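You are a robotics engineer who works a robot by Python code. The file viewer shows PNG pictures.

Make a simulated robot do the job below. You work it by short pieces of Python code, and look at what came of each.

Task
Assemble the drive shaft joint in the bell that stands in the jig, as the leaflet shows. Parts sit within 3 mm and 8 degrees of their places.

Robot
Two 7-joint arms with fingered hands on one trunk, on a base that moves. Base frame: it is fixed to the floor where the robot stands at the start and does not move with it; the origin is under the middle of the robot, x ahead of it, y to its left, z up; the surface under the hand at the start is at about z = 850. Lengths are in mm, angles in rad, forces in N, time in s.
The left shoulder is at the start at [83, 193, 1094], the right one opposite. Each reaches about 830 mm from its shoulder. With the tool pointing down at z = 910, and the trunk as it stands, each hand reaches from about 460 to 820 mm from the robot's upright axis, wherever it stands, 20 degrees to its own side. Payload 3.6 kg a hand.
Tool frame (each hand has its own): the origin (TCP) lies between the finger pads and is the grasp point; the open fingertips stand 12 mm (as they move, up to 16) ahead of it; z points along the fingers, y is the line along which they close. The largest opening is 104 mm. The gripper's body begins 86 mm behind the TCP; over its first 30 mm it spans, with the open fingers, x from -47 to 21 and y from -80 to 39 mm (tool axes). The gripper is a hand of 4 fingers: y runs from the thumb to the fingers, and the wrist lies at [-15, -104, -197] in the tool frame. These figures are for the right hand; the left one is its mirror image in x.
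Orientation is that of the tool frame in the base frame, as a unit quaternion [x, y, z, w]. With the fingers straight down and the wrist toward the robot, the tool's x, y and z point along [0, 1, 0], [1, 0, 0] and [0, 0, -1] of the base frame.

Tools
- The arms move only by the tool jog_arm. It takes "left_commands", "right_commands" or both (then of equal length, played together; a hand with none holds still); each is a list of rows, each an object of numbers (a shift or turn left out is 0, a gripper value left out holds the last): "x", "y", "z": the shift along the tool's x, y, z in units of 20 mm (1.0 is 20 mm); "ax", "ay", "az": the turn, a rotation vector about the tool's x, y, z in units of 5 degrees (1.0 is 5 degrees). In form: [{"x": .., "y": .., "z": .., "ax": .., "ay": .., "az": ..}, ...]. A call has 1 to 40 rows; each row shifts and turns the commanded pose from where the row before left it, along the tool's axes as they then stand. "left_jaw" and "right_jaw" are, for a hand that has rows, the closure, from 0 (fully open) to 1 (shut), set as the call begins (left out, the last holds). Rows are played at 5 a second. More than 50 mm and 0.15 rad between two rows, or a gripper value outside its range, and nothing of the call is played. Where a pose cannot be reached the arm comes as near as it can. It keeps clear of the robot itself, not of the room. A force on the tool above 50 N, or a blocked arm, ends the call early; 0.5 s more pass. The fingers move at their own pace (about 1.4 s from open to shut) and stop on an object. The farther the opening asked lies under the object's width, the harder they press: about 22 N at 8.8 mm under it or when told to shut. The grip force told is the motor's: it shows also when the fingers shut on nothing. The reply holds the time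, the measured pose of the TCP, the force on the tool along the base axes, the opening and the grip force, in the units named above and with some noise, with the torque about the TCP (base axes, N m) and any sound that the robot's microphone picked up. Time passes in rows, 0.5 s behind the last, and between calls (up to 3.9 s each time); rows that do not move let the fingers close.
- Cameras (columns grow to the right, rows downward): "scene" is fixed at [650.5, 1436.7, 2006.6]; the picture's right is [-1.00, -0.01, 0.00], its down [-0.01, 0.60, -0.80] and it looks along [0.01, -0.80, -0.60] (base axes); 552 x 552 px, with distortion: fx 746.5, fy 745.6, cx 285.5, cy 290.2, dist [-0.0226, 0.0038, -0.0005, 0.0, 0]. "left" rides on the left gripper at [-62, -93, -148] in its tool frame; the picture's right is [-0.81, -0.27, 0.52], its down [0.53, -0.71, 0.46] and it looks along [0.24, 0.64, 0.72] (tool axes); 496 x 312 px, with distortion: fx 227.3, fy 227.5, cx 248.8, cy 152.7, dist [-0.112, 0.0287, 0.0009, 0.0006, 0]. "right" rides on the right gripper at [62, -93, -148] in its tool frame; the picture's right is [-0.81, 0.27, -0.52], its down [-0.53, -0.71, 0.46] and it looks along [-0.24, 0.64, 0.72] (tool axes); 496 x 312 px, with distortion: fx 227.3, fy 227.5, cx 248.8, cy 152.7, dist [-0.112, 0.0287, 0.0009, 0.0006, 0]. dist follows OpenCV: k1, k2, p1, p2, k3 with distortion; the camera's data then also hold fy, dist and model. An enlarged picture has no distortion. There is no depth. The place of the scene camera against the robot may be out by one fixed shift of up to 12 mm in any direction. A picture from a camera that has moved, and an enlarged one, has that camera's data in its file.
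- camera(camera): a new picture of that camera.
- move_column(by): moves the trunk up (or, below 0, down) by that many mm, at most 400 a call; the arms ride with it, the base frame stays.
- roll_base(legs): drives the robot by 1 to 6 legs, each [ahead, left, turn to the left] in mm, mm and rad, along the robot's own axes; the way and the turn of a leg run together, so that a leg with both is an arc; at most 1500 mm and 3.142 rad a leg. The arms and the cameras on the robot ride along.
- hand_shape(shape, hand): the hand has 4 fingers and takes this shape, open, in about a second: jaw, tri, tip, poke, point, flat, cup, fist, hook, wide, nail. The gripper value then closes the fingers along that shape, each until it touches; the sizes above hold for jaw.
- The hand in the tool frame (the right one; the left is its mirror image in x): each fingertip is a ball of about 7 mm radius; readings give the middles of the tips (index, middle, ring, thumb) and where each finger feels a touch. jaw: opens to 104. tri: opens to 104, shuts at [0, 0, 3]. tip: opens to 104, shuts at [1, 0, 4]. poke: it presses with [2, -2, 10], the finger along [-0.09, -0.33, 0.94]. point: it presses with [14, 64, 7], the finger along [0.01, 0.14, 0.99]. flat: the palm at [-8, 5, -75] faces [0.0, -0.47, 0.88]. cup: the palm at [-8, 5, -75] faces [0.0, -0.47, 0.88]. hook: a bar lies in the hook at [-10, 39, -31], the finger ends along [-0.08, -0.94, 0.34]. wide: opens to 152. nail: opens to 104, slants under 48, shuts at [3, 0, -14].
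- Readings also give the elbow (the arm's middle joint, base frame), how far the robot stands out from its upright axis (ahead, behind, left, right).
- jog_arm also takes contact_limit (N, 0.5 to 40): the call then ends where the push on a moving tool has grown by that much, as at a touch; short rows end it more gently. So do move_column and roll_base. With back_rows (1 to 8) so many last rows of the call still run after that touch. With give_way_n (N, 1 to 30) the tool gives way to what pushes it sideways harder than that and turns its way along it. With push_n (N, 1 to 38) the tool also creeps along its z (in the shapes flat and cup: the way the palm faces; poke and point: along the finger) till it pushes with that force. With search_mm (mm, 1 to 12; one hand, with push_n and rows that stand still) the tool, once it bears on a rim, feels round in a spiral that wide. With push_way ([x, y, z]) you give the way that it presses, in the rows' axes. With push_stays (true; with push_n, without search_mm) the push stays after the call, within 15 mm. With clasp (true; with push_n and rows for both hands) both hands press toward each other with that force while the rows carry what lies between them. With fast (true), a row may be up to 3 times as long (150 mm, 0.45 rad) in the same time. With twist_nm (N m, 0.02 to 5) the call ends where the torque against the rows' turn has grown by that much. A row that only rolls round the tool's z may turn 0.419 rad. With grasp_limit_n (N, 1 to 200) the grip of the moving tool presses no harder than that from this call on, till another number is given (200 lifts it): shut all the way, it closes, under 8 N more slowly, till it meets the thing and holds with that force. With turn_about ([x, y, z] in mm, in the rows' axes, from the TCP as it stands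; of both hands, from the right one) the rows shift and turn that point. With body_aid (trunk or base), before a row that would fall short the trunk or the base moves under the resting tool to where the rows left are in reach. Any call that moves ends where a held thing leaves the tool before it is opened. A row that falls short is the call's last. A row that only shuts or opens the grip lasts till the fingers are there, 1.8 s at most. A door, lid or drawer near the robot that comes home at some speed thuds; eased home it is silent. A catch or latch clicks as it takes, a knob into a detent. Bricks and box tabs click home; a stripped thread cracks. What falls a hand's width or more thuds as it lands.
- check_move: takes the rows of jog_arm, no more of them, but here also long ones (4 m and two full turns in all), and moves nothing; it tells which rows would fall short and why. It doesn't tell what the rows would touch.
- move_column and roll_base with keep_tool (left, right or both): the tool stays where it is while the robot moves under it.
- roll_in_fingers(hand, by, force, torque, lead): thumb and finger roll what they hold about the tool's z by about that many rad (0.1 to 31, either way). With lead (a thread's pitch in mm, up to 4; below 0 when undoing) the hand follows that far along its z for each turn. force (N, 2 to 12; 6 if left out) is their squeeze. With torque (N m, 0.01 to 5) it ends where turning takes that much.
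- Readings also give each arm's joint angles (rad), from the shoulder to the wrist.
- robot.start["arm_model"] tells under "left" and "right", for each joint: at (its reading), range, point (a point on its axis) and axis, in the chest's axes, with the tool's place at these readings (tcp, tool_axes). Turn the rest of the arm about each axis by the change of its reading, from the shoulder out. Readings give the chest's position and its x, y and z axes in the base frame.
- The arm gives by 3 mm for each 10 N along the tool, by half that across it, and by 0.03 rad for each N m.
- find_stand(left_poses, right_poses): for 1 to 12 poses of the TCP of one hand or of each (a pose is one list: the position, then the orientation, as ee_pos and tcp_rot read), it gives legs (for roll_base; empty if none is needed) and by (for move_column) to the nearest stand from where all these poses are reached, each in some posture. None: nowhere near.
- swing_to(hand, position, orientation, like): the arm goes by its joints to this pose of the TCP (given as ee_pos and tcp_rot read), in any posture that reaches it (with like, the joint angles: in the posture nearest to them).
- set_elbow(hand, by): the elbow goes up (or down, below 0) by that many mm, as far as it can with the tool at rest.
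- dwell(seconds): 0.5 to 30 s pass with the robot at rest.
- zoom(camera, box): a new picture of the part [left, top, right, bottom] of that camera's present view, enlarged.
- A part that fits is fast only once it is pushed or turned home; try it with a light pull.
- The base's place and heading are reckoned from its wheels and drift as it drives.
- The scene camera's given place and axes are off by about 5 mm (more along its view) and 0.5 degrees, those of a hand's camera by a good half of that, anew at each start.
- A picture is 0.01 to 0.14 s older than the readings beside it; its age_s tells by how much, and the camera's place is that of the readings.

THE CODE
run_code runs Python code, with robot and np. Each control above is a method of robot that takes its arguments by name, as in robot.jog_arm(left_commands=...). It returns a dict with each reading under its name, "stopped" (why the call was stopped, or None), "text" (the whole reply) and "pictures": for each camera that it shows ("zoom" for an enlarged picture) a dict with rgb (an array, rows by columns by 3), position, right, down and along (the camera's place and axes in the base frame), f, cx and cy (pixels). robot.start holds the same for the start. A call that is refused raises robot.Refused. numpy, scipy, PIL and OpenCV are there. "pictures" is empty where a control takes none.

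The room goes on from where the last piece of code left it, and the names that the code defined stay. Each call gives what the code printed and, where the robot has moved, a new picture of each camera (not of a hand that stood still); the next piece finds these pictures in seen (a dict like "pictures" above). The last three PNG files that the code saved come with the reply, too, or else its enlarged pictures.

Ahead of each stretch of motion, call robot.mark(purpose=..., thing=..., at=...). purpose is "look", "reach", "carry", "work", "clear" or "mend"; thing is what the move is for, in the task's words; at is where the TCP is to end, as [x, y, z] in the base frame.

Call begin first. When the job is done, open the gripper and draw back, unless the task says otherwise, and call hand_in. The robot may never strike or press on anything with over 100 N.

Request:
begin()

```text
The code runs in /workdir/runs/start0.
time_s: 0.0
left_ee_pos: [367.4, 257.6, 1199.6]
left_tcp_rot: [0.707, 0.707, 0.0, 0.0]
left_ft_force: [0.0, -0.3, 1.1]
left_torque: [-0.03, -0.04, -0.03]
left_finger_gap: 104.0
left_grasp_force: 0.1
left_shape: jaw
left_fingertips: [[-5.9, 57.2, 3.3], [11.0, 59.4, 4.1], [28.0, 60.4, -0.7], [-0.2, -58.9, 1.7]]
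left_joint angles: [0.796, 2.126, 0.627, 2.056, 2.075, -1.452, 0.742]
left_elbow: [67.0, 449.5, 1274.3]
right_ee_pos: [416.9, -36.6, 1203.0]
right_tcp_rot: [0.707, 0.707, 0.0, -0.001]
right_ft_force: [0.6, -0.1, -0.3]
right_torque: [0.0, -0.04, 0.01]
right_finger_gap: 103.6
right_grasp_force: 0.1
right_shape: jaw
right_fingertips: [[5.7, 57.7, 3.1], [-10.6, 59.2, 4.4], [-27.7, 59.0, 1.0], [0.1, -58.5, 1.5]]
right_joint angles: [2.683, 0.44, -1.094, 1.852, -1.55, 2.011, -1.749]
right_elbow: [325.5, -301.5, 1255.5]
trunk travel left (down, up): [-325.0, 211.0]
robot x, y, heading: [-0.8, -1.5, -0.001]
stands out: [494.0, 279.0, 527.0, 371.0]
chest position: [64.7, -0.2, 1105.4]
chest axes: [[0.8388, 0.0, -0.5444], [0.0, 1.0, 0.0], [0.5444, 0.0, 0.8388]]
at 0 s; pictures: scene, right, left
```

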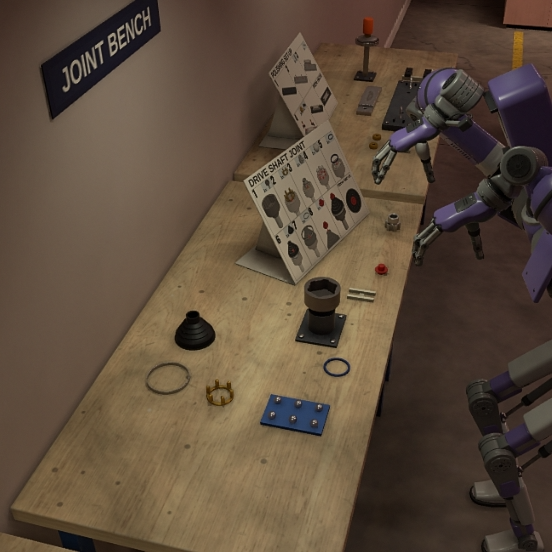

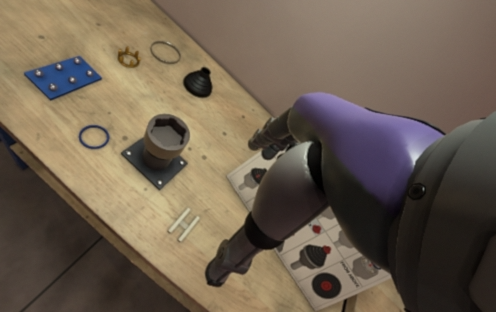

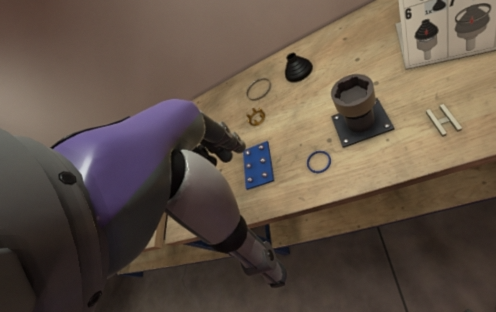

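```python
import os
from PIL import Image
print(robot.start.keys())
print(robot.start['arm_model'])
for k,v in robot.start['pictures'].items():
    print(k,{a:b for a,b in v.items() if a!='rgb'})
r=robot.zoom(camera='scene',box=[235,115,385,285])
print(r['text'])
p=r['pictures']['zoom']
print({a:b for a,b in p.items() if a!='rgb'}, p['rgb'].shape)
Image.fromarray(p['rgb']).save('z1.png')
```

```text
dict_keys(['stopped', 'text', 'time_s', 'left_ee_pos', 'left_tcp_rot', 'left_ft_force', 'left_torque', 'left_finger_gap', 'left_grasp_force', 'left_shape', 'left_fingertips', 'left_joint angles', 'left_elbow', 'right_ee_pos', 'right_tcp_rot', 'right_ft_force', 'right_torque', 'right_finger_gap', 'right_grasp_force', 'right_shape', 'right_fingertips', 'right_joint angles', 'right_elbow', 'trunk travel left (down, up)', 'robot x, y, heading', 'stands out', 'chest position', 'chest axes', 'pictures', 'arm_model'])
{'left': {'at': [0.79517, 2.12633, 0.62692, 2.05547, 2.07537, -1.45194, 0.74107], 'range': [[-1.15192, 2.96706], [-0.40143, 2.56563], [-2.56563, 2.56563], [0.03491, 2.51327], [-2.86234, 2.86234], [-2.00713, 2.00713], [-3.00197, 3.00197]], 'point': [[20.0, 124.6, 0.0], [20.0, 192.6, 0.0], [-15.2, 272.1, 34.6], [-91.3, 448.7, 142.2], [-64.8, 404.7, 224.1], [6.1, 273.5, 351.1], [57.8, 273.5, 332.3]], 'axis': [[0.0, -1.0, 0.0], [0.7001, 0.0, 0.714], [0.3766, -0.8496, -0.3692], [0.902, 0.4271, -0.0628], [-0.3622, 0.6697, -0.6483], [-0.2305, -0.7383, -0.6338], [-0.9397, -0.0001, 0.342]], 'slides': [False, False, False, False, False, False, False], 'tcp': [201.2, 258.5, 242.6], 'tool_axes': [[-0.0004, 1.0, -0.0007], [0.8386, 0.0007, 0.5447], [0.5447, -0.0004, -0.8386]]}, 'right': {'at': [2.68257, 0.44052, -1.09485, 1.85179, -1.5495, 2.00992, -1.74917], 'range': [[-1.15192, 2.96706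], [-0.40143, 2.56563], [-2.56563, 2.56563], [0.03491, 2.51327], [-2.86234, 2.86234], [-2.00713, 2.00713], [-3.00197, 3.00197]], 'point': [[20.0, -124.6, 0.0], [20.0, -192.6, 0.0], [57.5, -232.5, 75.9], [138.0, -302.2, 268.8], [115.5, -225.5, 323.3], [48.0, -51.1, 381.4], [99.7, -51.1, 362.6]], 'axis': [[0.0, -1.0, 0.0], [0.8965, 0.0, -0.4431], [0.4008, -0.4263, 0.8109], [-0.8834, -0.4145, 0.2187], [-0.3445, 0.8907, 0.2966], [-0.3364, 0.1779, -0.9248], [0.9397, -0.0001, -0.3419]], 'slides': [False, False, False, False, False, False, False], 'tcp': [243.1, -36.1, 272.9], 'tool_axes': [[0.0002, 1.0, 0.0004], [0.8386, -0.0004, 0.5447], [0.5447, 0.0002, -0.8386]]}}
scene {'position': array([ 650.5, 1436.7, 2006.6]), 'right': array([-0.9999, -0.0143,  0.    ]), 'down': array([-0.0086,  0.6038, -0.7971]), 'along': array([ 0.0114, -0.797 , -0.6039]), 'f': 746.5, 'cx': 285.5, 'cy': 290.2, 'fy': 745.6, 'dist': array([-0.0226,  0.0038, -0.0005,  0.    ,  0.    ]), 'model': 'radial', 'age_s': 0.04}
right {'position': array([ 324.9,   25.2, 1348.8]), 'right': array([ 0.2736, -0.8113,  0.5168]), 'down': array([-0.7131, -0.5315, -0.4571]), 'along': array([ 0.6455, -0.2434, -0.724 ]), 'f': 227.3, 'cx': 248.8, 'cy': 152.7, 'fy': 227.5, 'dist': array([-0.112 ,  0.0287,  0.0009,  0.0006,  0.    ]), 'model': 'radial', 'age_s': 0.052}
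left {'position': array([ 275. ,  197.1, 1347.5]), 'right': array([-0.2747, -0.8109, -0.5167]), 'down': array([-0.7141,  0.5319, -0.4551]), 'along': array([ 0.6439,  0.244 , -0.7251]), 'f': 227.3, 'cx': 248.8, 'cy': 152.7, 'fy': 227.5, 'dist': array([-0.112 ,  0.0287,  0.0009,  0.0006,  0.    ]), 'model': 'radial', 'age_s': 0.051}
3.24 times; it has an f, cx and cy of its own
{'position': array([ 650.5, 1436.7, 2006.6]), 'right': array([-0.9999, -0.0143,  0.    ]), 'down': array([-0.0086,  0.6038, -0.7971]), 'along': array([ 0.0114, -0.797 , -0.6039]), 'f': 2417.7, 'cx': 196.5, 'cy': 568.8, 'age_s': 0.04} (552, 552, 3)
at 0 s; pictures: z1.png
```

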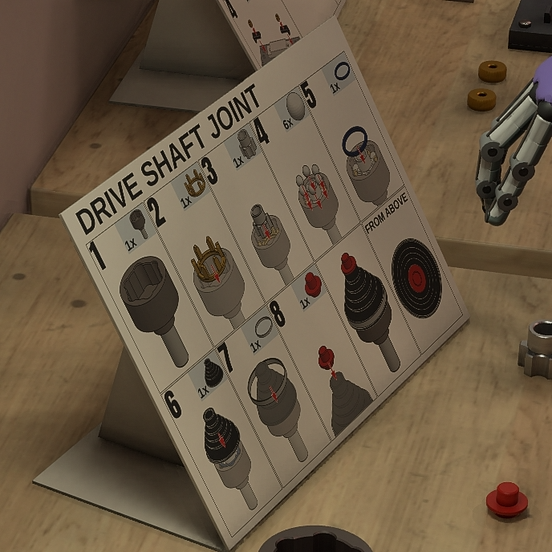

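```python
def zm(cam,box,name=None,scale=1):
    r=robot.zoom(camera=cam,box=box)
    p=r['pictures']['zoom']
    if name:
        im=Image.fromarray(p['rgb'])
        if scale!=1: im=im.resize((int(im.width*scale),int(im.height*scale)),Image.LANCZOS)
        im.save(name)
    return p
a=zm('scene',[245,150,325,230],'z1.png',1.8)
b=zm('scene',[295,125,375,205],'z2.png',1.8)
c=zm('scene',[270,195,355,280],'z3.png',1.8)
```

```text
at 0 s; pictures: z1.png, z2.png, z3.png
```

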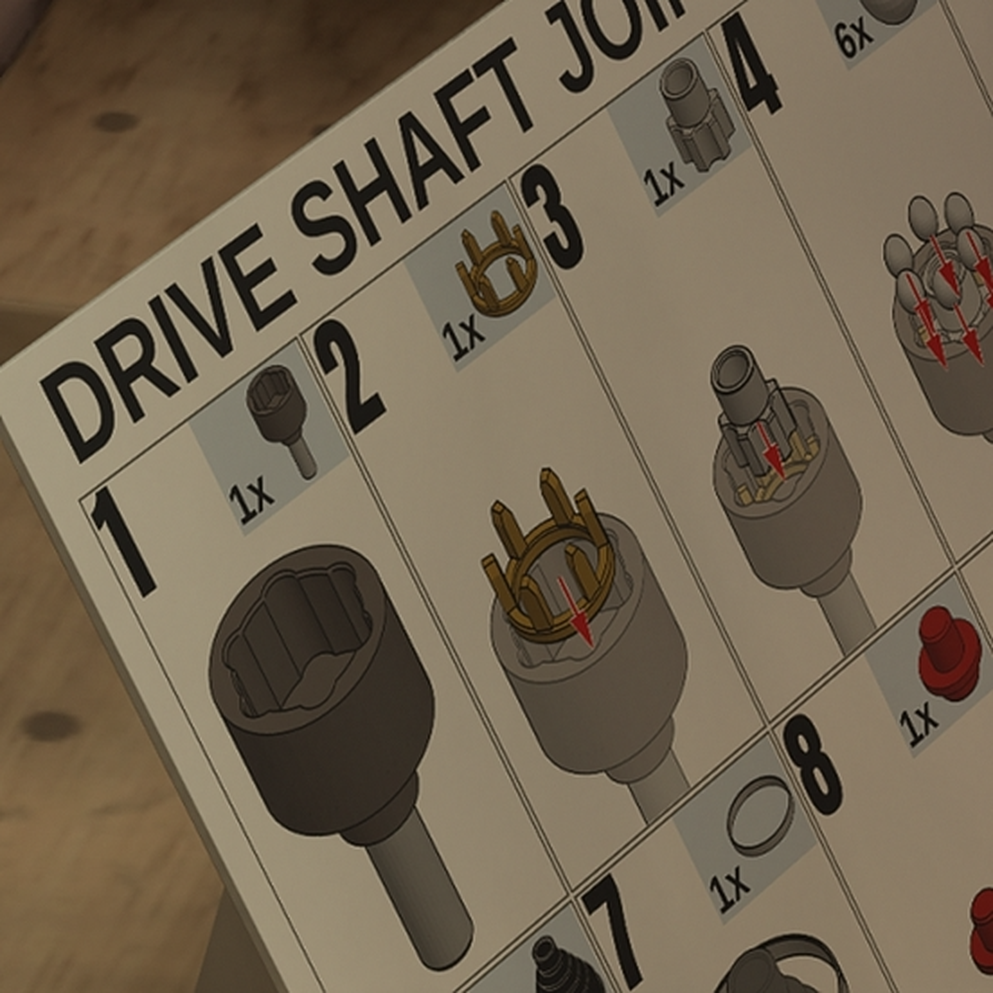

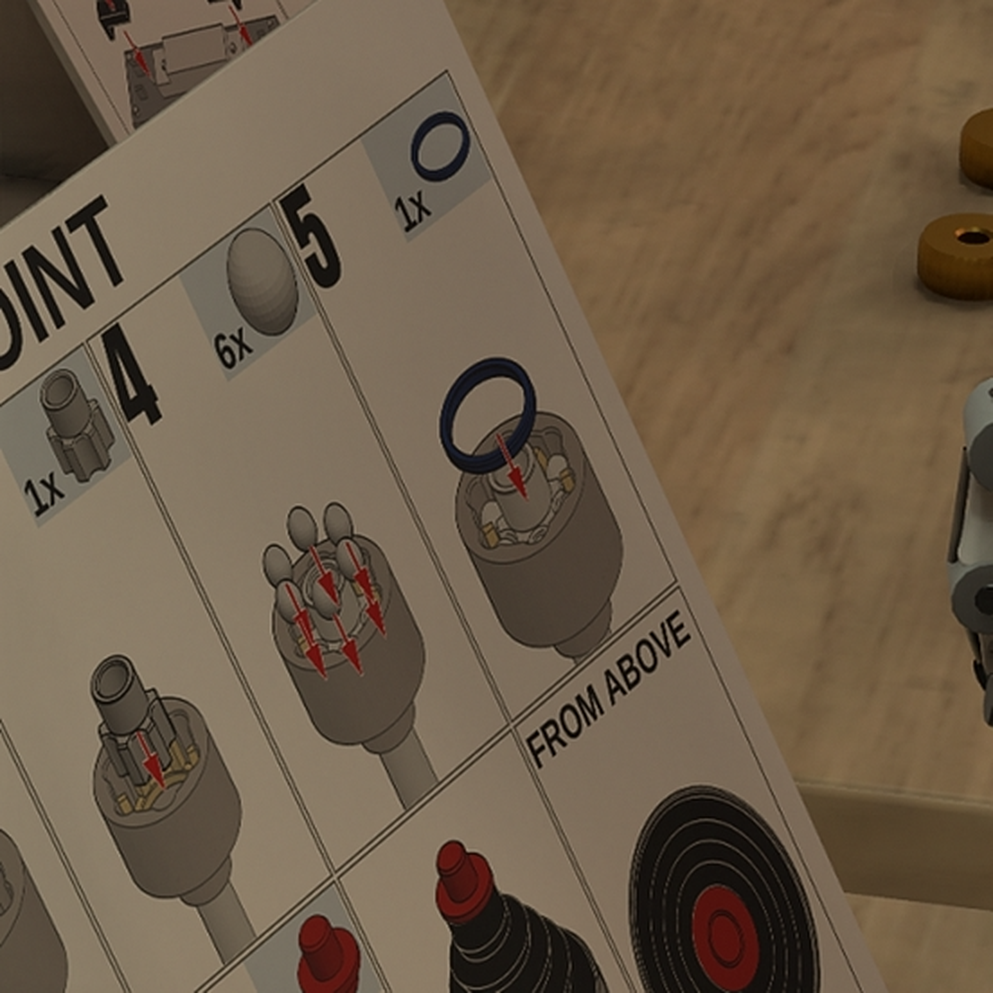

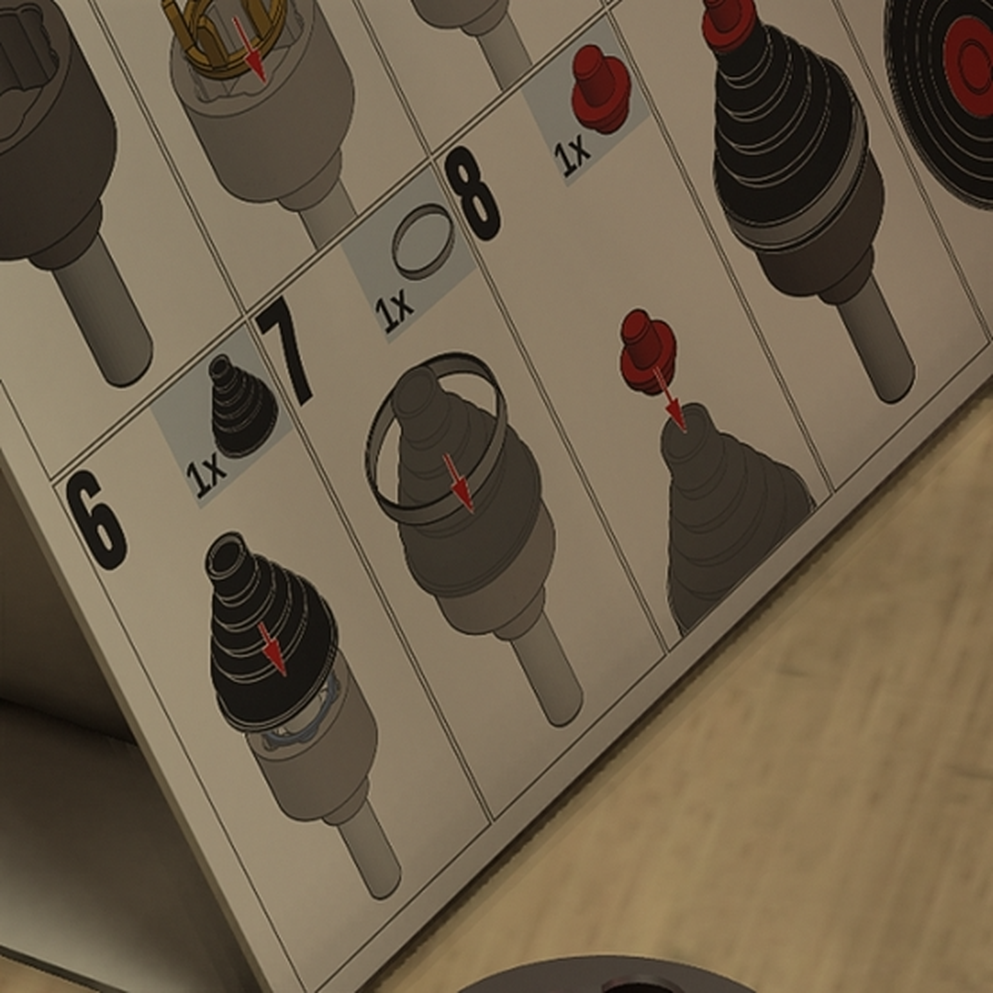

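```python
a=zm('scene',[285,265,385,365],'z1.png',1.8)
b=zm('scene',[140,300,250,410],'z2.png',1.8)
c=zm('scene',[255,345,355,445],'z3.png',1.8)
```

```text
at 0 s; pictures: z1.png, z2.png, z3.png
```

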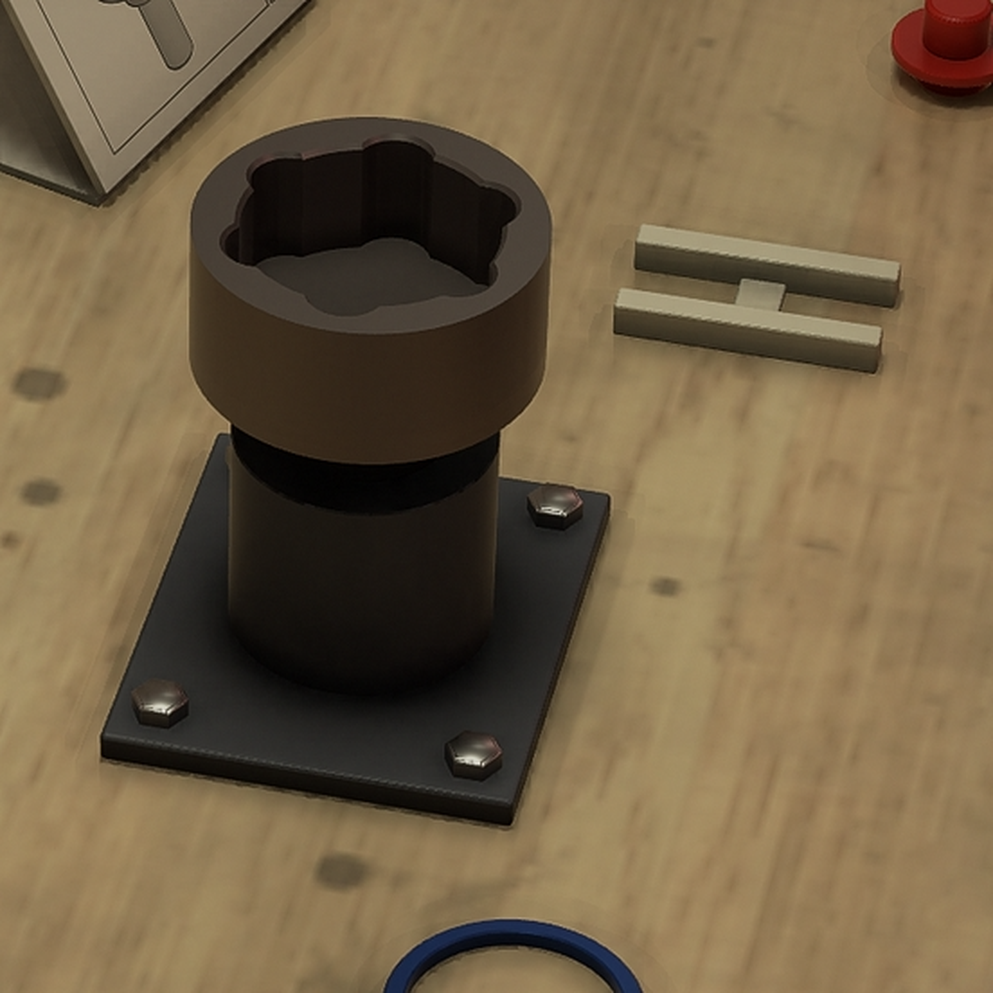

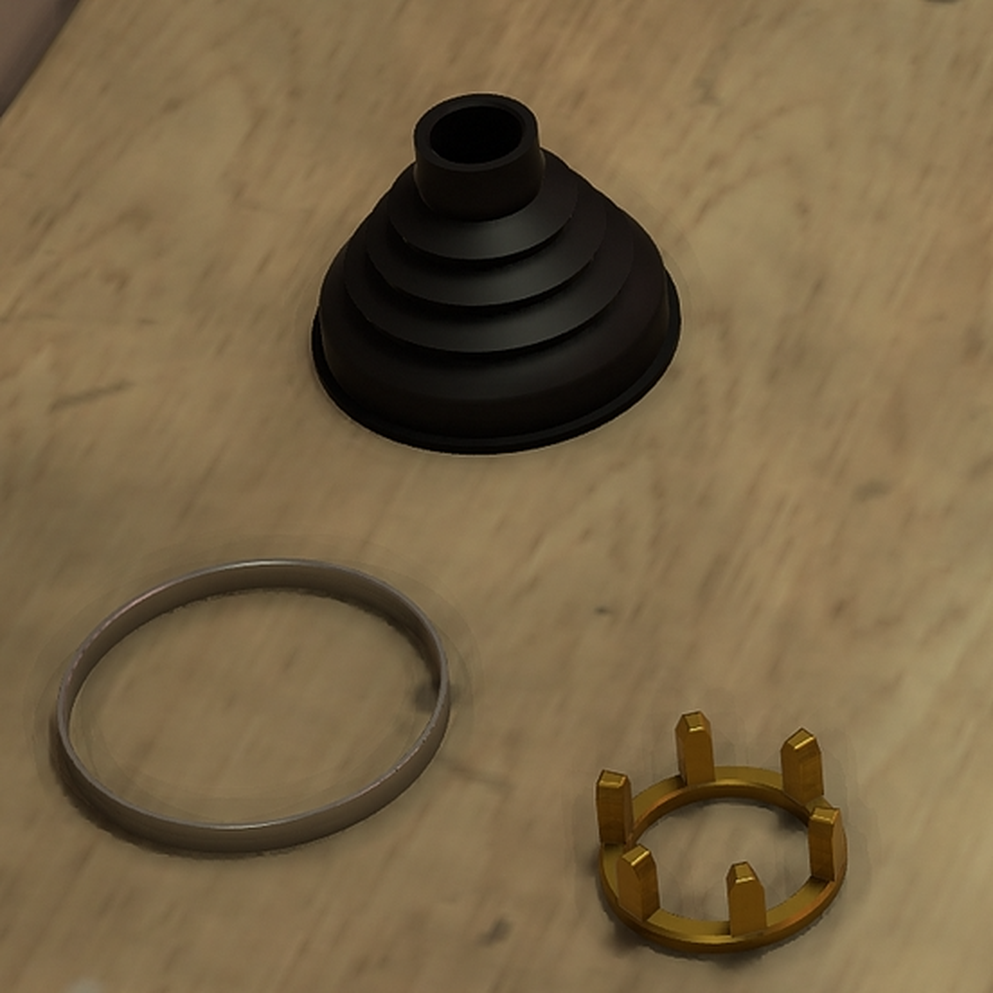

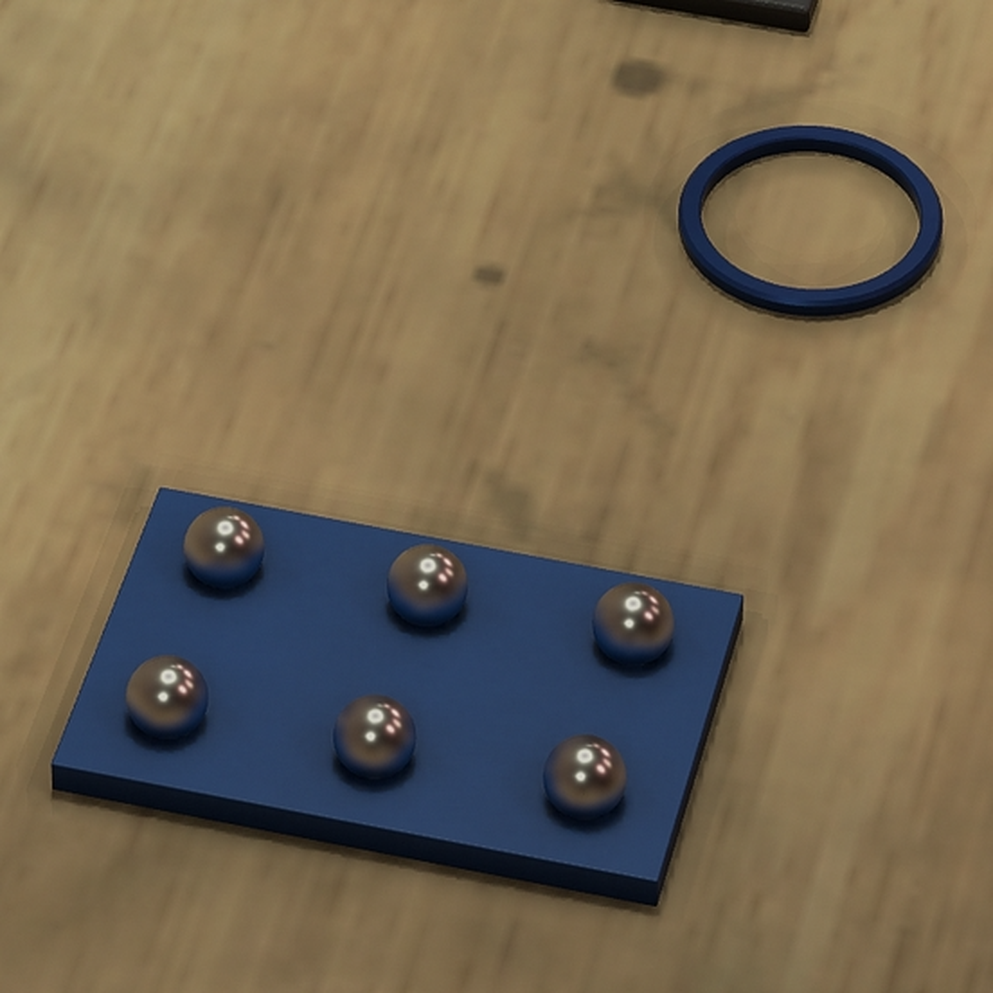

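```python
a=zm('scene',[345,200,435,290],'z1.png',1.8)
b=zm('right',[115,100,205,190],'z2.png',1.8)
c=zm('left',[320,65,410,155],'z3.png',1.8)
print(b['rgb'].shape)
```

```text
(312, 496, 3)
at 0 s; pictures: z1.png, z2.png, z3.png
```

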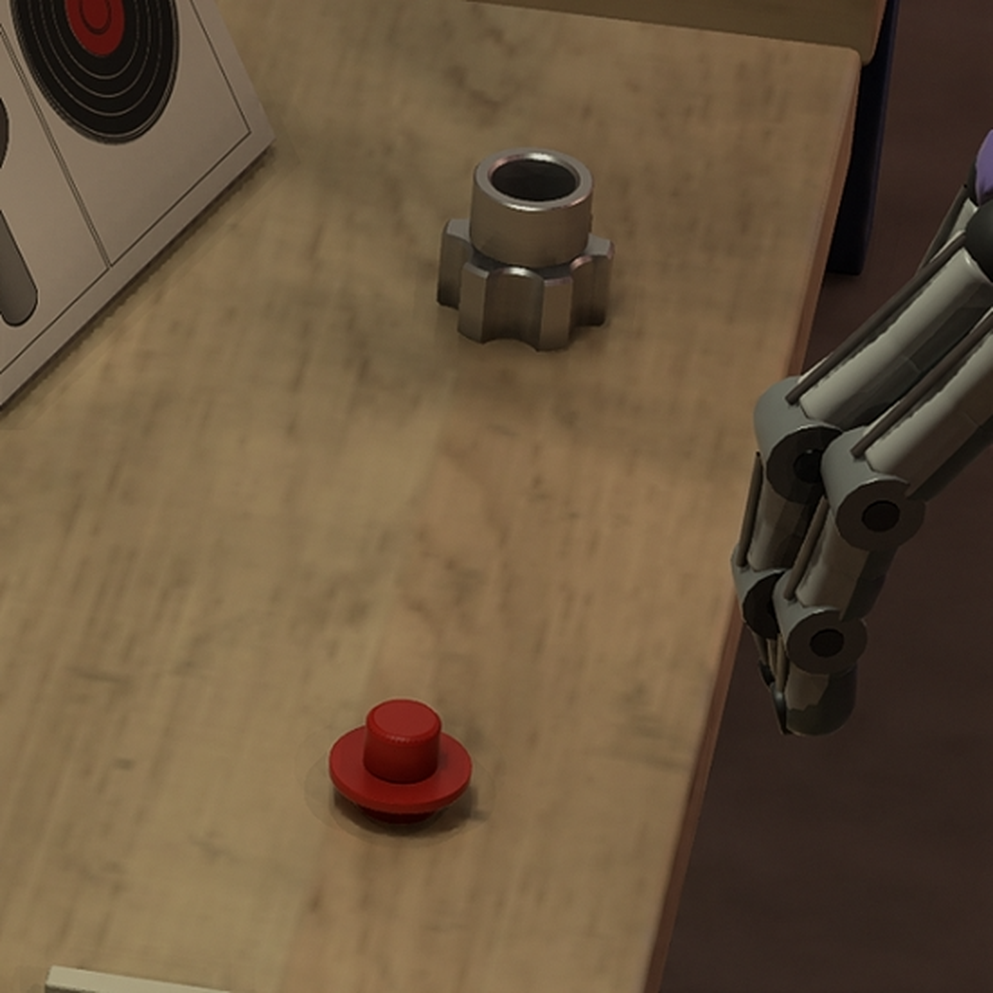

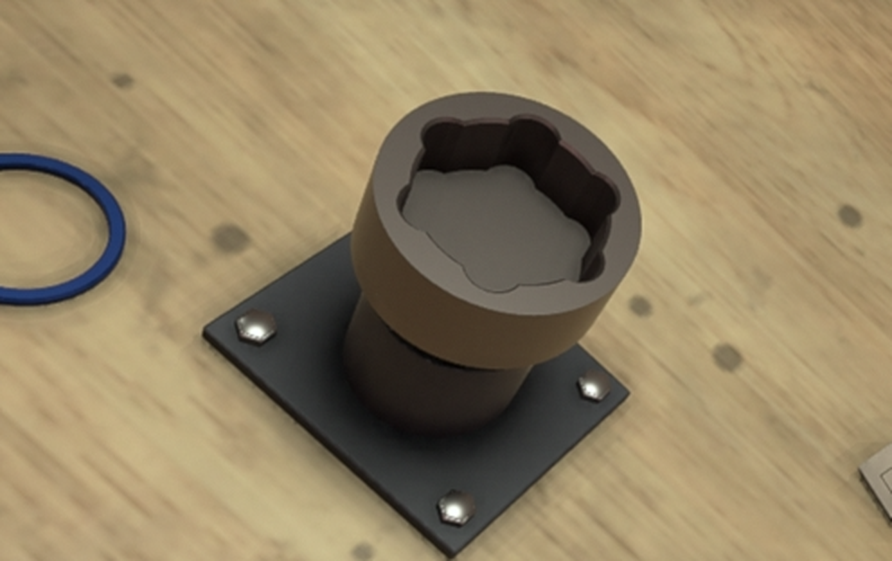

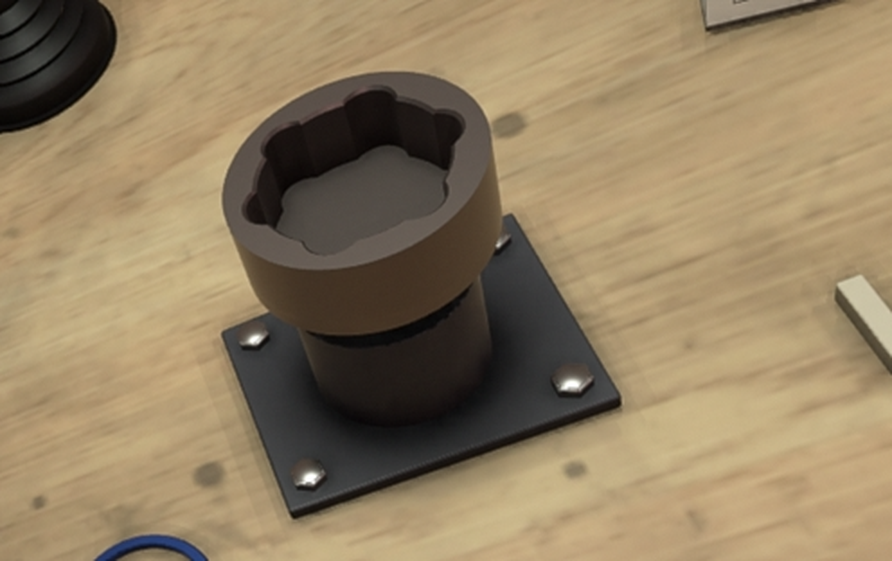

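```python
import cv2, pickle
from scipy.spatial.transform import Rotation as Rot
from scipy.optimize import least_squares
from PIL import ImageDraw
np.set_printoptions(precision=2,suppress=True,linewidth=160)
def camR(p):
    M=np.array([p['right'],p['down'],p['along']],float)
    U,_,Vt=np.linalg.svd(M); return U@Vt
def proj(p,X):
    X=np.atleast_2d(np.array(X,float))
    c=(X-p['position'])@camR(p).T
    x=c[:,0]/c[:,2]; y=c[:,1]/c[:,2]
    if 'dist' in p and p.get('dist') is not None:
        k1,k2,p1,p2,k3=p['dist']; r2=x*x+y*y
        s=1+k1*r2+k2*r2**2+k3*r2**3
        x,y=x*s+2*p1*x*y+p2*(r2+2*x*x), y*s+p1*(r2+2*y*y)+2*p2*x*y
    return np.c_[p['f']*x+p['cx'],p.get('fy',p['f'])*y+p['cy']]
def ray(p,uv):
    uv=np.atleast_2d(np.array(uv,float))
    if 'dist' in p and p.get('dist') is not None:
        K=np.array([[p['f'],0,p['cx']],[0,p.get('fy',p['f']),p['cy']],[0,0,1]])
        xy=cv2.undistortPointsIter(uv[:,None,:],K,np.array(p['dist'],float),None,None,(3,50,1e-9))[:,0]
    else:
        xy=np.c_[(uv[:,0]-p['cx'])/p['f'],(uv[:,1]-p['cy'])/p.get('fy',p['f'])]
    d=np.c_[xy,np.ones(len(xy))]@camR(p)
    return d/np.linalg.norm(d,axis=1)[:,None]
def onz(p,uv,z):
    d=ray(p,uv); t=(z-p['position'][2])/d[:,2]
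    return p['position']+d*t[:,None]
def tri(obs):
    A=np.zeros((3,3)); b=np.zeros(3)
    for p,uv in obs:
        d=ray(p,uv)[0]; M=np.eye(3)-np.outer(d,d); A+=M; b+=M@p['position']
    X=np.linalg.solve(A,b)
    res=[np.linalg.norm(np.cross(X-p['position'],ray(p,uv)[0])) for p,uv in obs]
    return X,np.array(res)
S0=robot.start['pictures']
for n,uv in dict(bell=(322,287),cage=(220,395),race=(392,224),plug=(381,271),boot=(195,335),band=(168,378),ring=(337,367),tray=(295,415)).items():
    X=onz(S0['scene'],uv,850 if n!='bell' else 960)[0]
    print(n,X,proj(S0['left'],X),proj(S0['right'],X))
```

```text
bell [585.21  41.78 960.  ] [[367.81  89.64]] [[176.64 144.28]]
cage [808.78 288.5  850.  ] [[260.14 119.58]] [[128.64  61.56]]
race [ 367.22 -413.31  850.  ] [[1340.77  -92.34]] [[295.71 337.02]]
plug [ 419.83 -177.96  850.  ] [[540.99 110.27]] [[217.7 277.7]]
boot [885.01  89.93 850.  ] [[302.8   71.23]] [[199.1  87.5]]
band [928.82 237.47 850.  ] [[261.54  90.36]] [[165.95  53.89]]
ring [551.87 196.24 850.  ] [[324.54 164.51]] [[ 94.11 141.33]]
tray [646.14 345.01 850.  ] [[261.37 167.03]] [[65.63 79.77]]
at 0 s; pictures: none, as the robot has not moved
```

```python
def zat(cam,X,k=6,P=None):
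    P=P or CUR[cam]
    u,v=proj(P,X)[0]
    H,W=P['rgb'].shape[:2]
    w,h=W/k,H/k
    l=min(max(u-w/2,0),W-w); t=min(max(v-h/2,0),H-h)
    return robot.zoom(camera=cam,box=[float(l),float(t),float(l+w),float(t+h)])['pictures']['zoom']
CUR=dict(S0)
def show(ps,name,scale=2,cols=1,gamma=1.0,grid=50,marks=None):
    ims=[]
    for i,p in enumerate(ps):
        a=p['rgb'] if isinstance(p,dict) else p
        if gamma!=1: a=(255*(a/255.)**gamma).astype(np.uint8)
        im=Image.fromarray(a).resize((int(a.shape[1]*scale),int(a.shape[0]*scale)),Image.BICUBIC)
        d=ImageDraw.Draw(im)
        if grid:
            for x in range(0,a.shape[1],grid):
                d.line([((x+.5)*scale,0),((x+.5)*scale,6)],fill=(255,255,0)); d.text(((x+.5)*scale+2,6),str(x),fill=(255,255,0))
            for y in range(0,a.shape[0],grid):
                d.line([(0,(y+.5)*scale),(6,(y+.5)*scale)],fill=(255,255,0)); d.text((8,(y+.5)*scale-4),str(y),fill=(255,255,0))
        if marks and marks[i] is not None:
            for m in marks[i]:
                pts,col=m if isinstance(m,tuple) else (m,(0,255,0))
                for u,v in np.atleast_2d(pts):
                    x,y=(u+.5)*scale,(v+.5)*scale
                    d.ellipse([x-1,y-1,x+1,y+1],fill=col)
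        ims.append(im)
    w=max(i.width for i in ims); h=max(i.height for i in ims)
    rows=(len(ims)+cols-1)//cols
    o=Image.new('RGB',(w*cols,h*rows))
    for i,im in enumerate(ims): o.paste(im,((i%cols)*w,(i//cols)*h))
    o.save(name)
Z={}
guess=dict(bell=[585,42,950],cage=[808,288,855],race=[367,-413,855],plug=[420,-178,855],boot=[885,90,870],band=[929,237,850],ring=[552,196,850],tray=[646,345,855],jig=[585,42,860])
for n,X in guess.items():
    for cam in ['scene','left','right']:
        u,v=proj(S0[cam],X)[0]; H,W=S0[cam]['rgb'].shape[:2]
        if 0<u<W and 0<v<H: Z[n,cam]=zat(cam,X)
print(Z.keys())
show([Z['bell','scene']],'z1.png',2,gamma=0.6)
show([Z['bell','left'],Z['bell','right']],'z2.png',2,gamma=0.7)
show([Z['tray','left'],Z['tray','right']],'z3.png',2,gamma=0.8)
```

```text
dict_keys([('bell', 'scene'), ('bell', 'left'), ('bell', 'right'), ('cage', 'scene'), ('cage', 'left'), ('cage', 'right'), ('race', 'scene'), ('plug', 'scene'), ('plug', 'right'), ('boot', 'scene'), ('boot', 'left'), ('boot', 'right'), ('band', 'scene'), ('band', 'left'), ('band', 'right'), ('ring', 'scene'), ('ring', 'left'), ('ring', 'right'), ('tray', 'scene'), ('tray', 'left'), ('tray', 'right'), ('jig', 'scene'), ('jig', 'left'), ('jig', 'right')])
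at 0 s; pictures: z1.png, z2.png, z3.png
```

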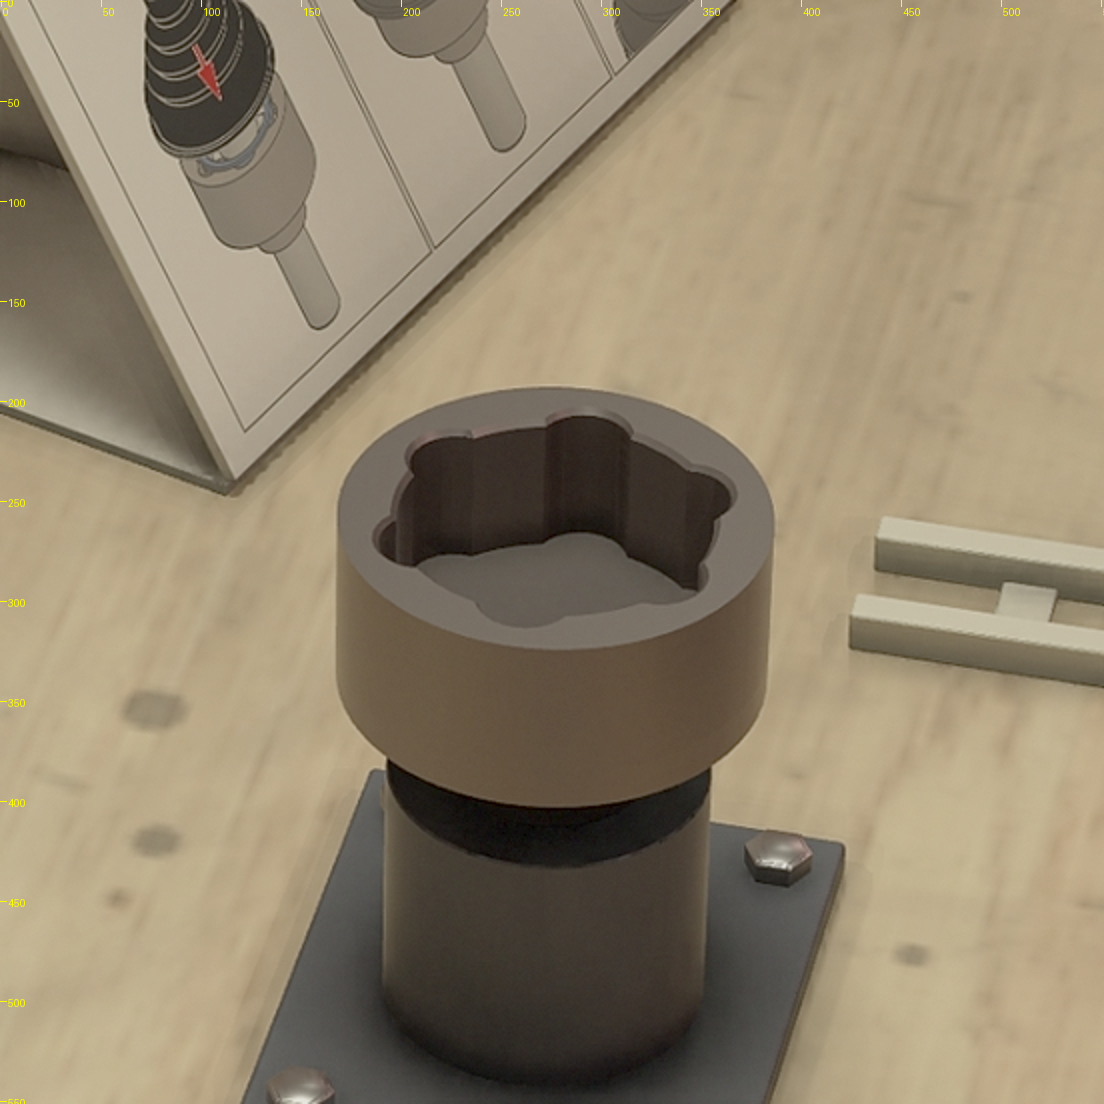

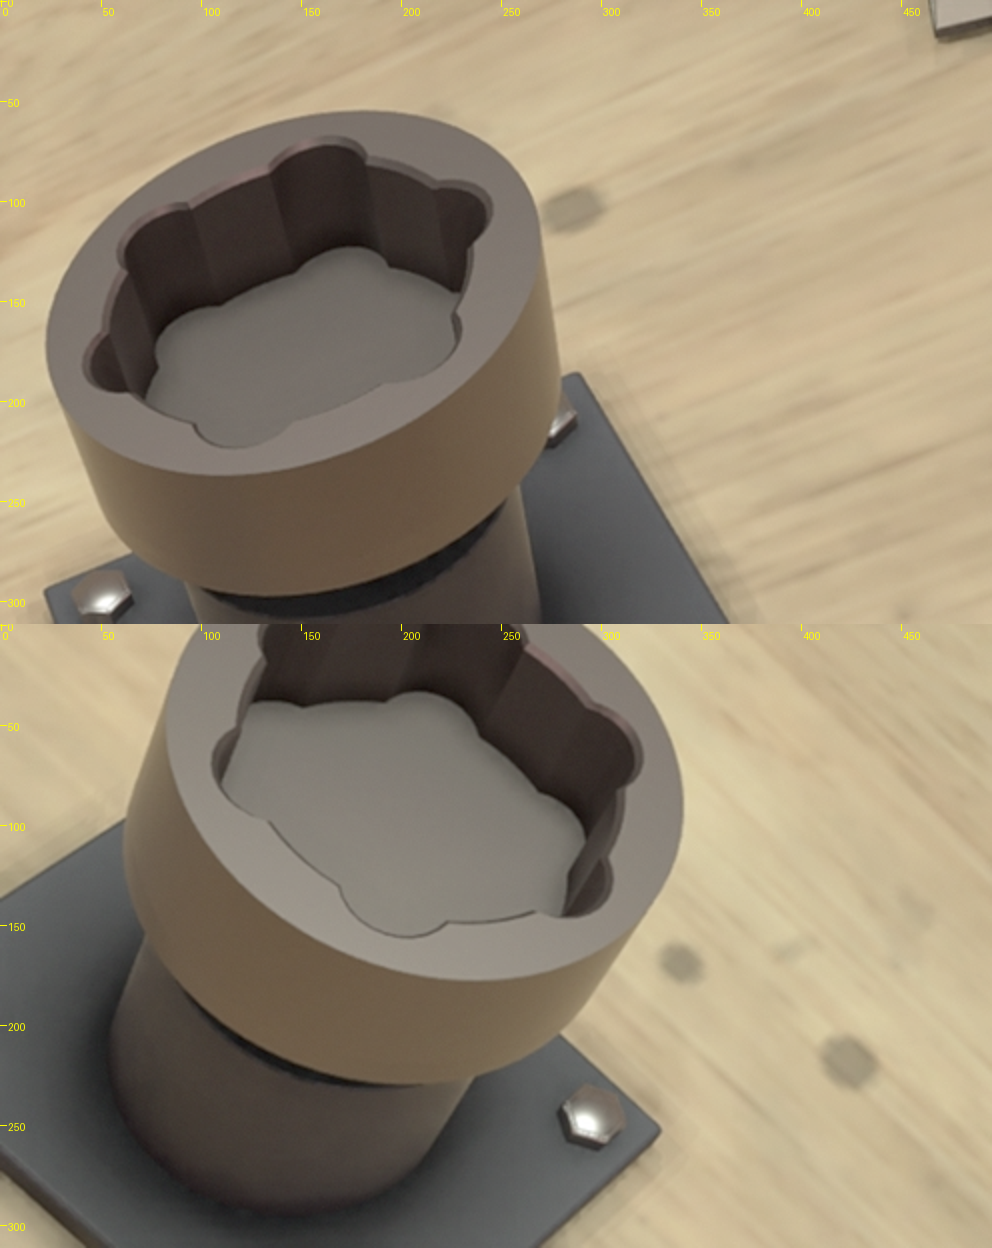

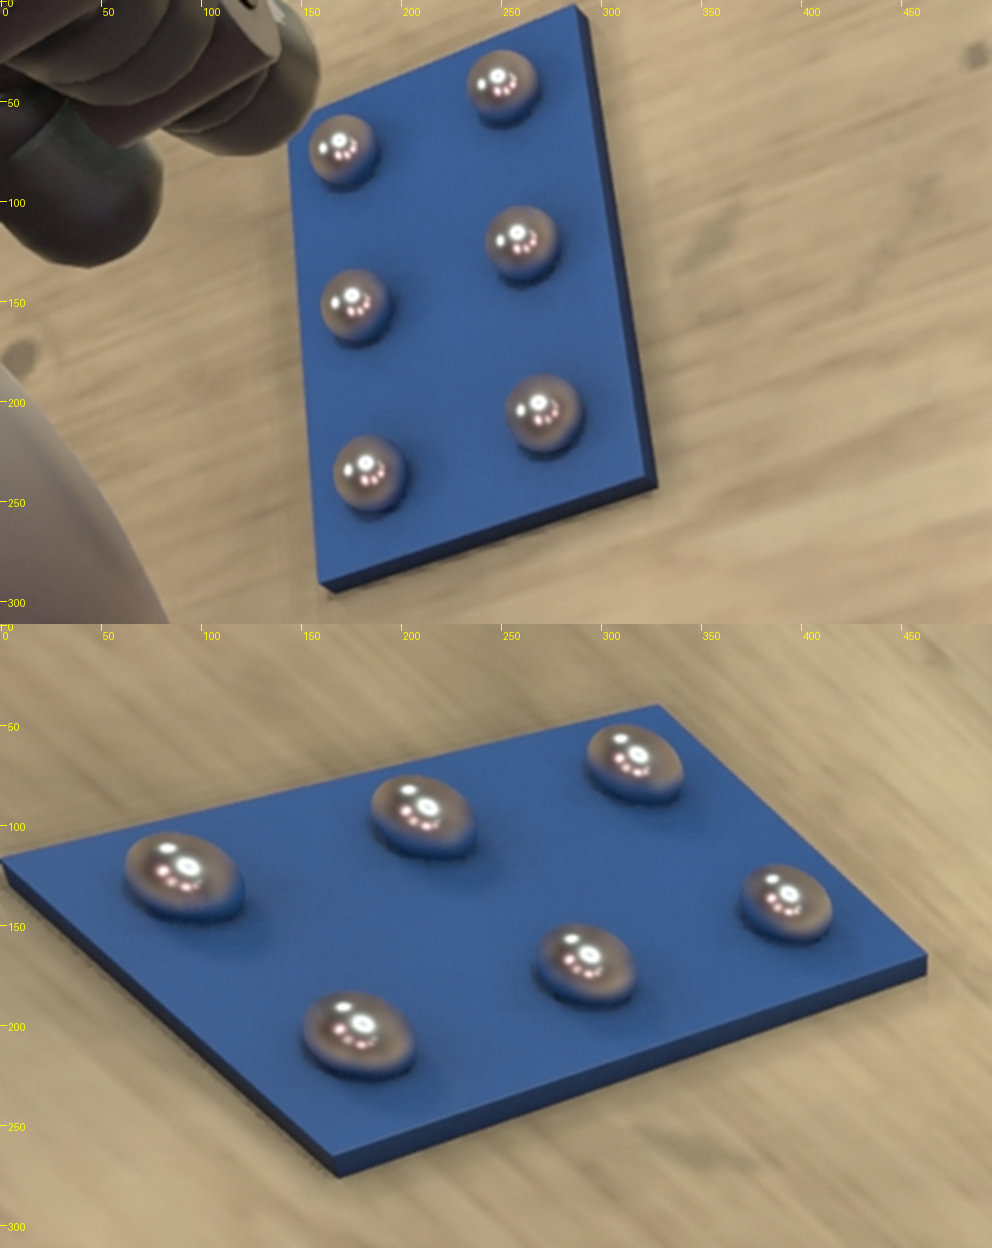

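```python
Z['bell','right']=zat('right',[578,42,985],5)
Z['jig','left']=zat('left',[578,42,870],4)
Z['jig','right']=zat('right',[578,42,870],4)
Z['jig','scene']=zat('scene',[578,42,880],6)
show([Z['tray','scene']],'z1.png',2,gamma=0.8)
show([Z['jig','scene']],'z2.png',2,gamma=0.7)
show([Z['jig','left'],Z['jig','right']],'z3.png',2,gamma=0.7)
```

```text
at 0 s; pictures: z1.png, z2.png, z3.png
```

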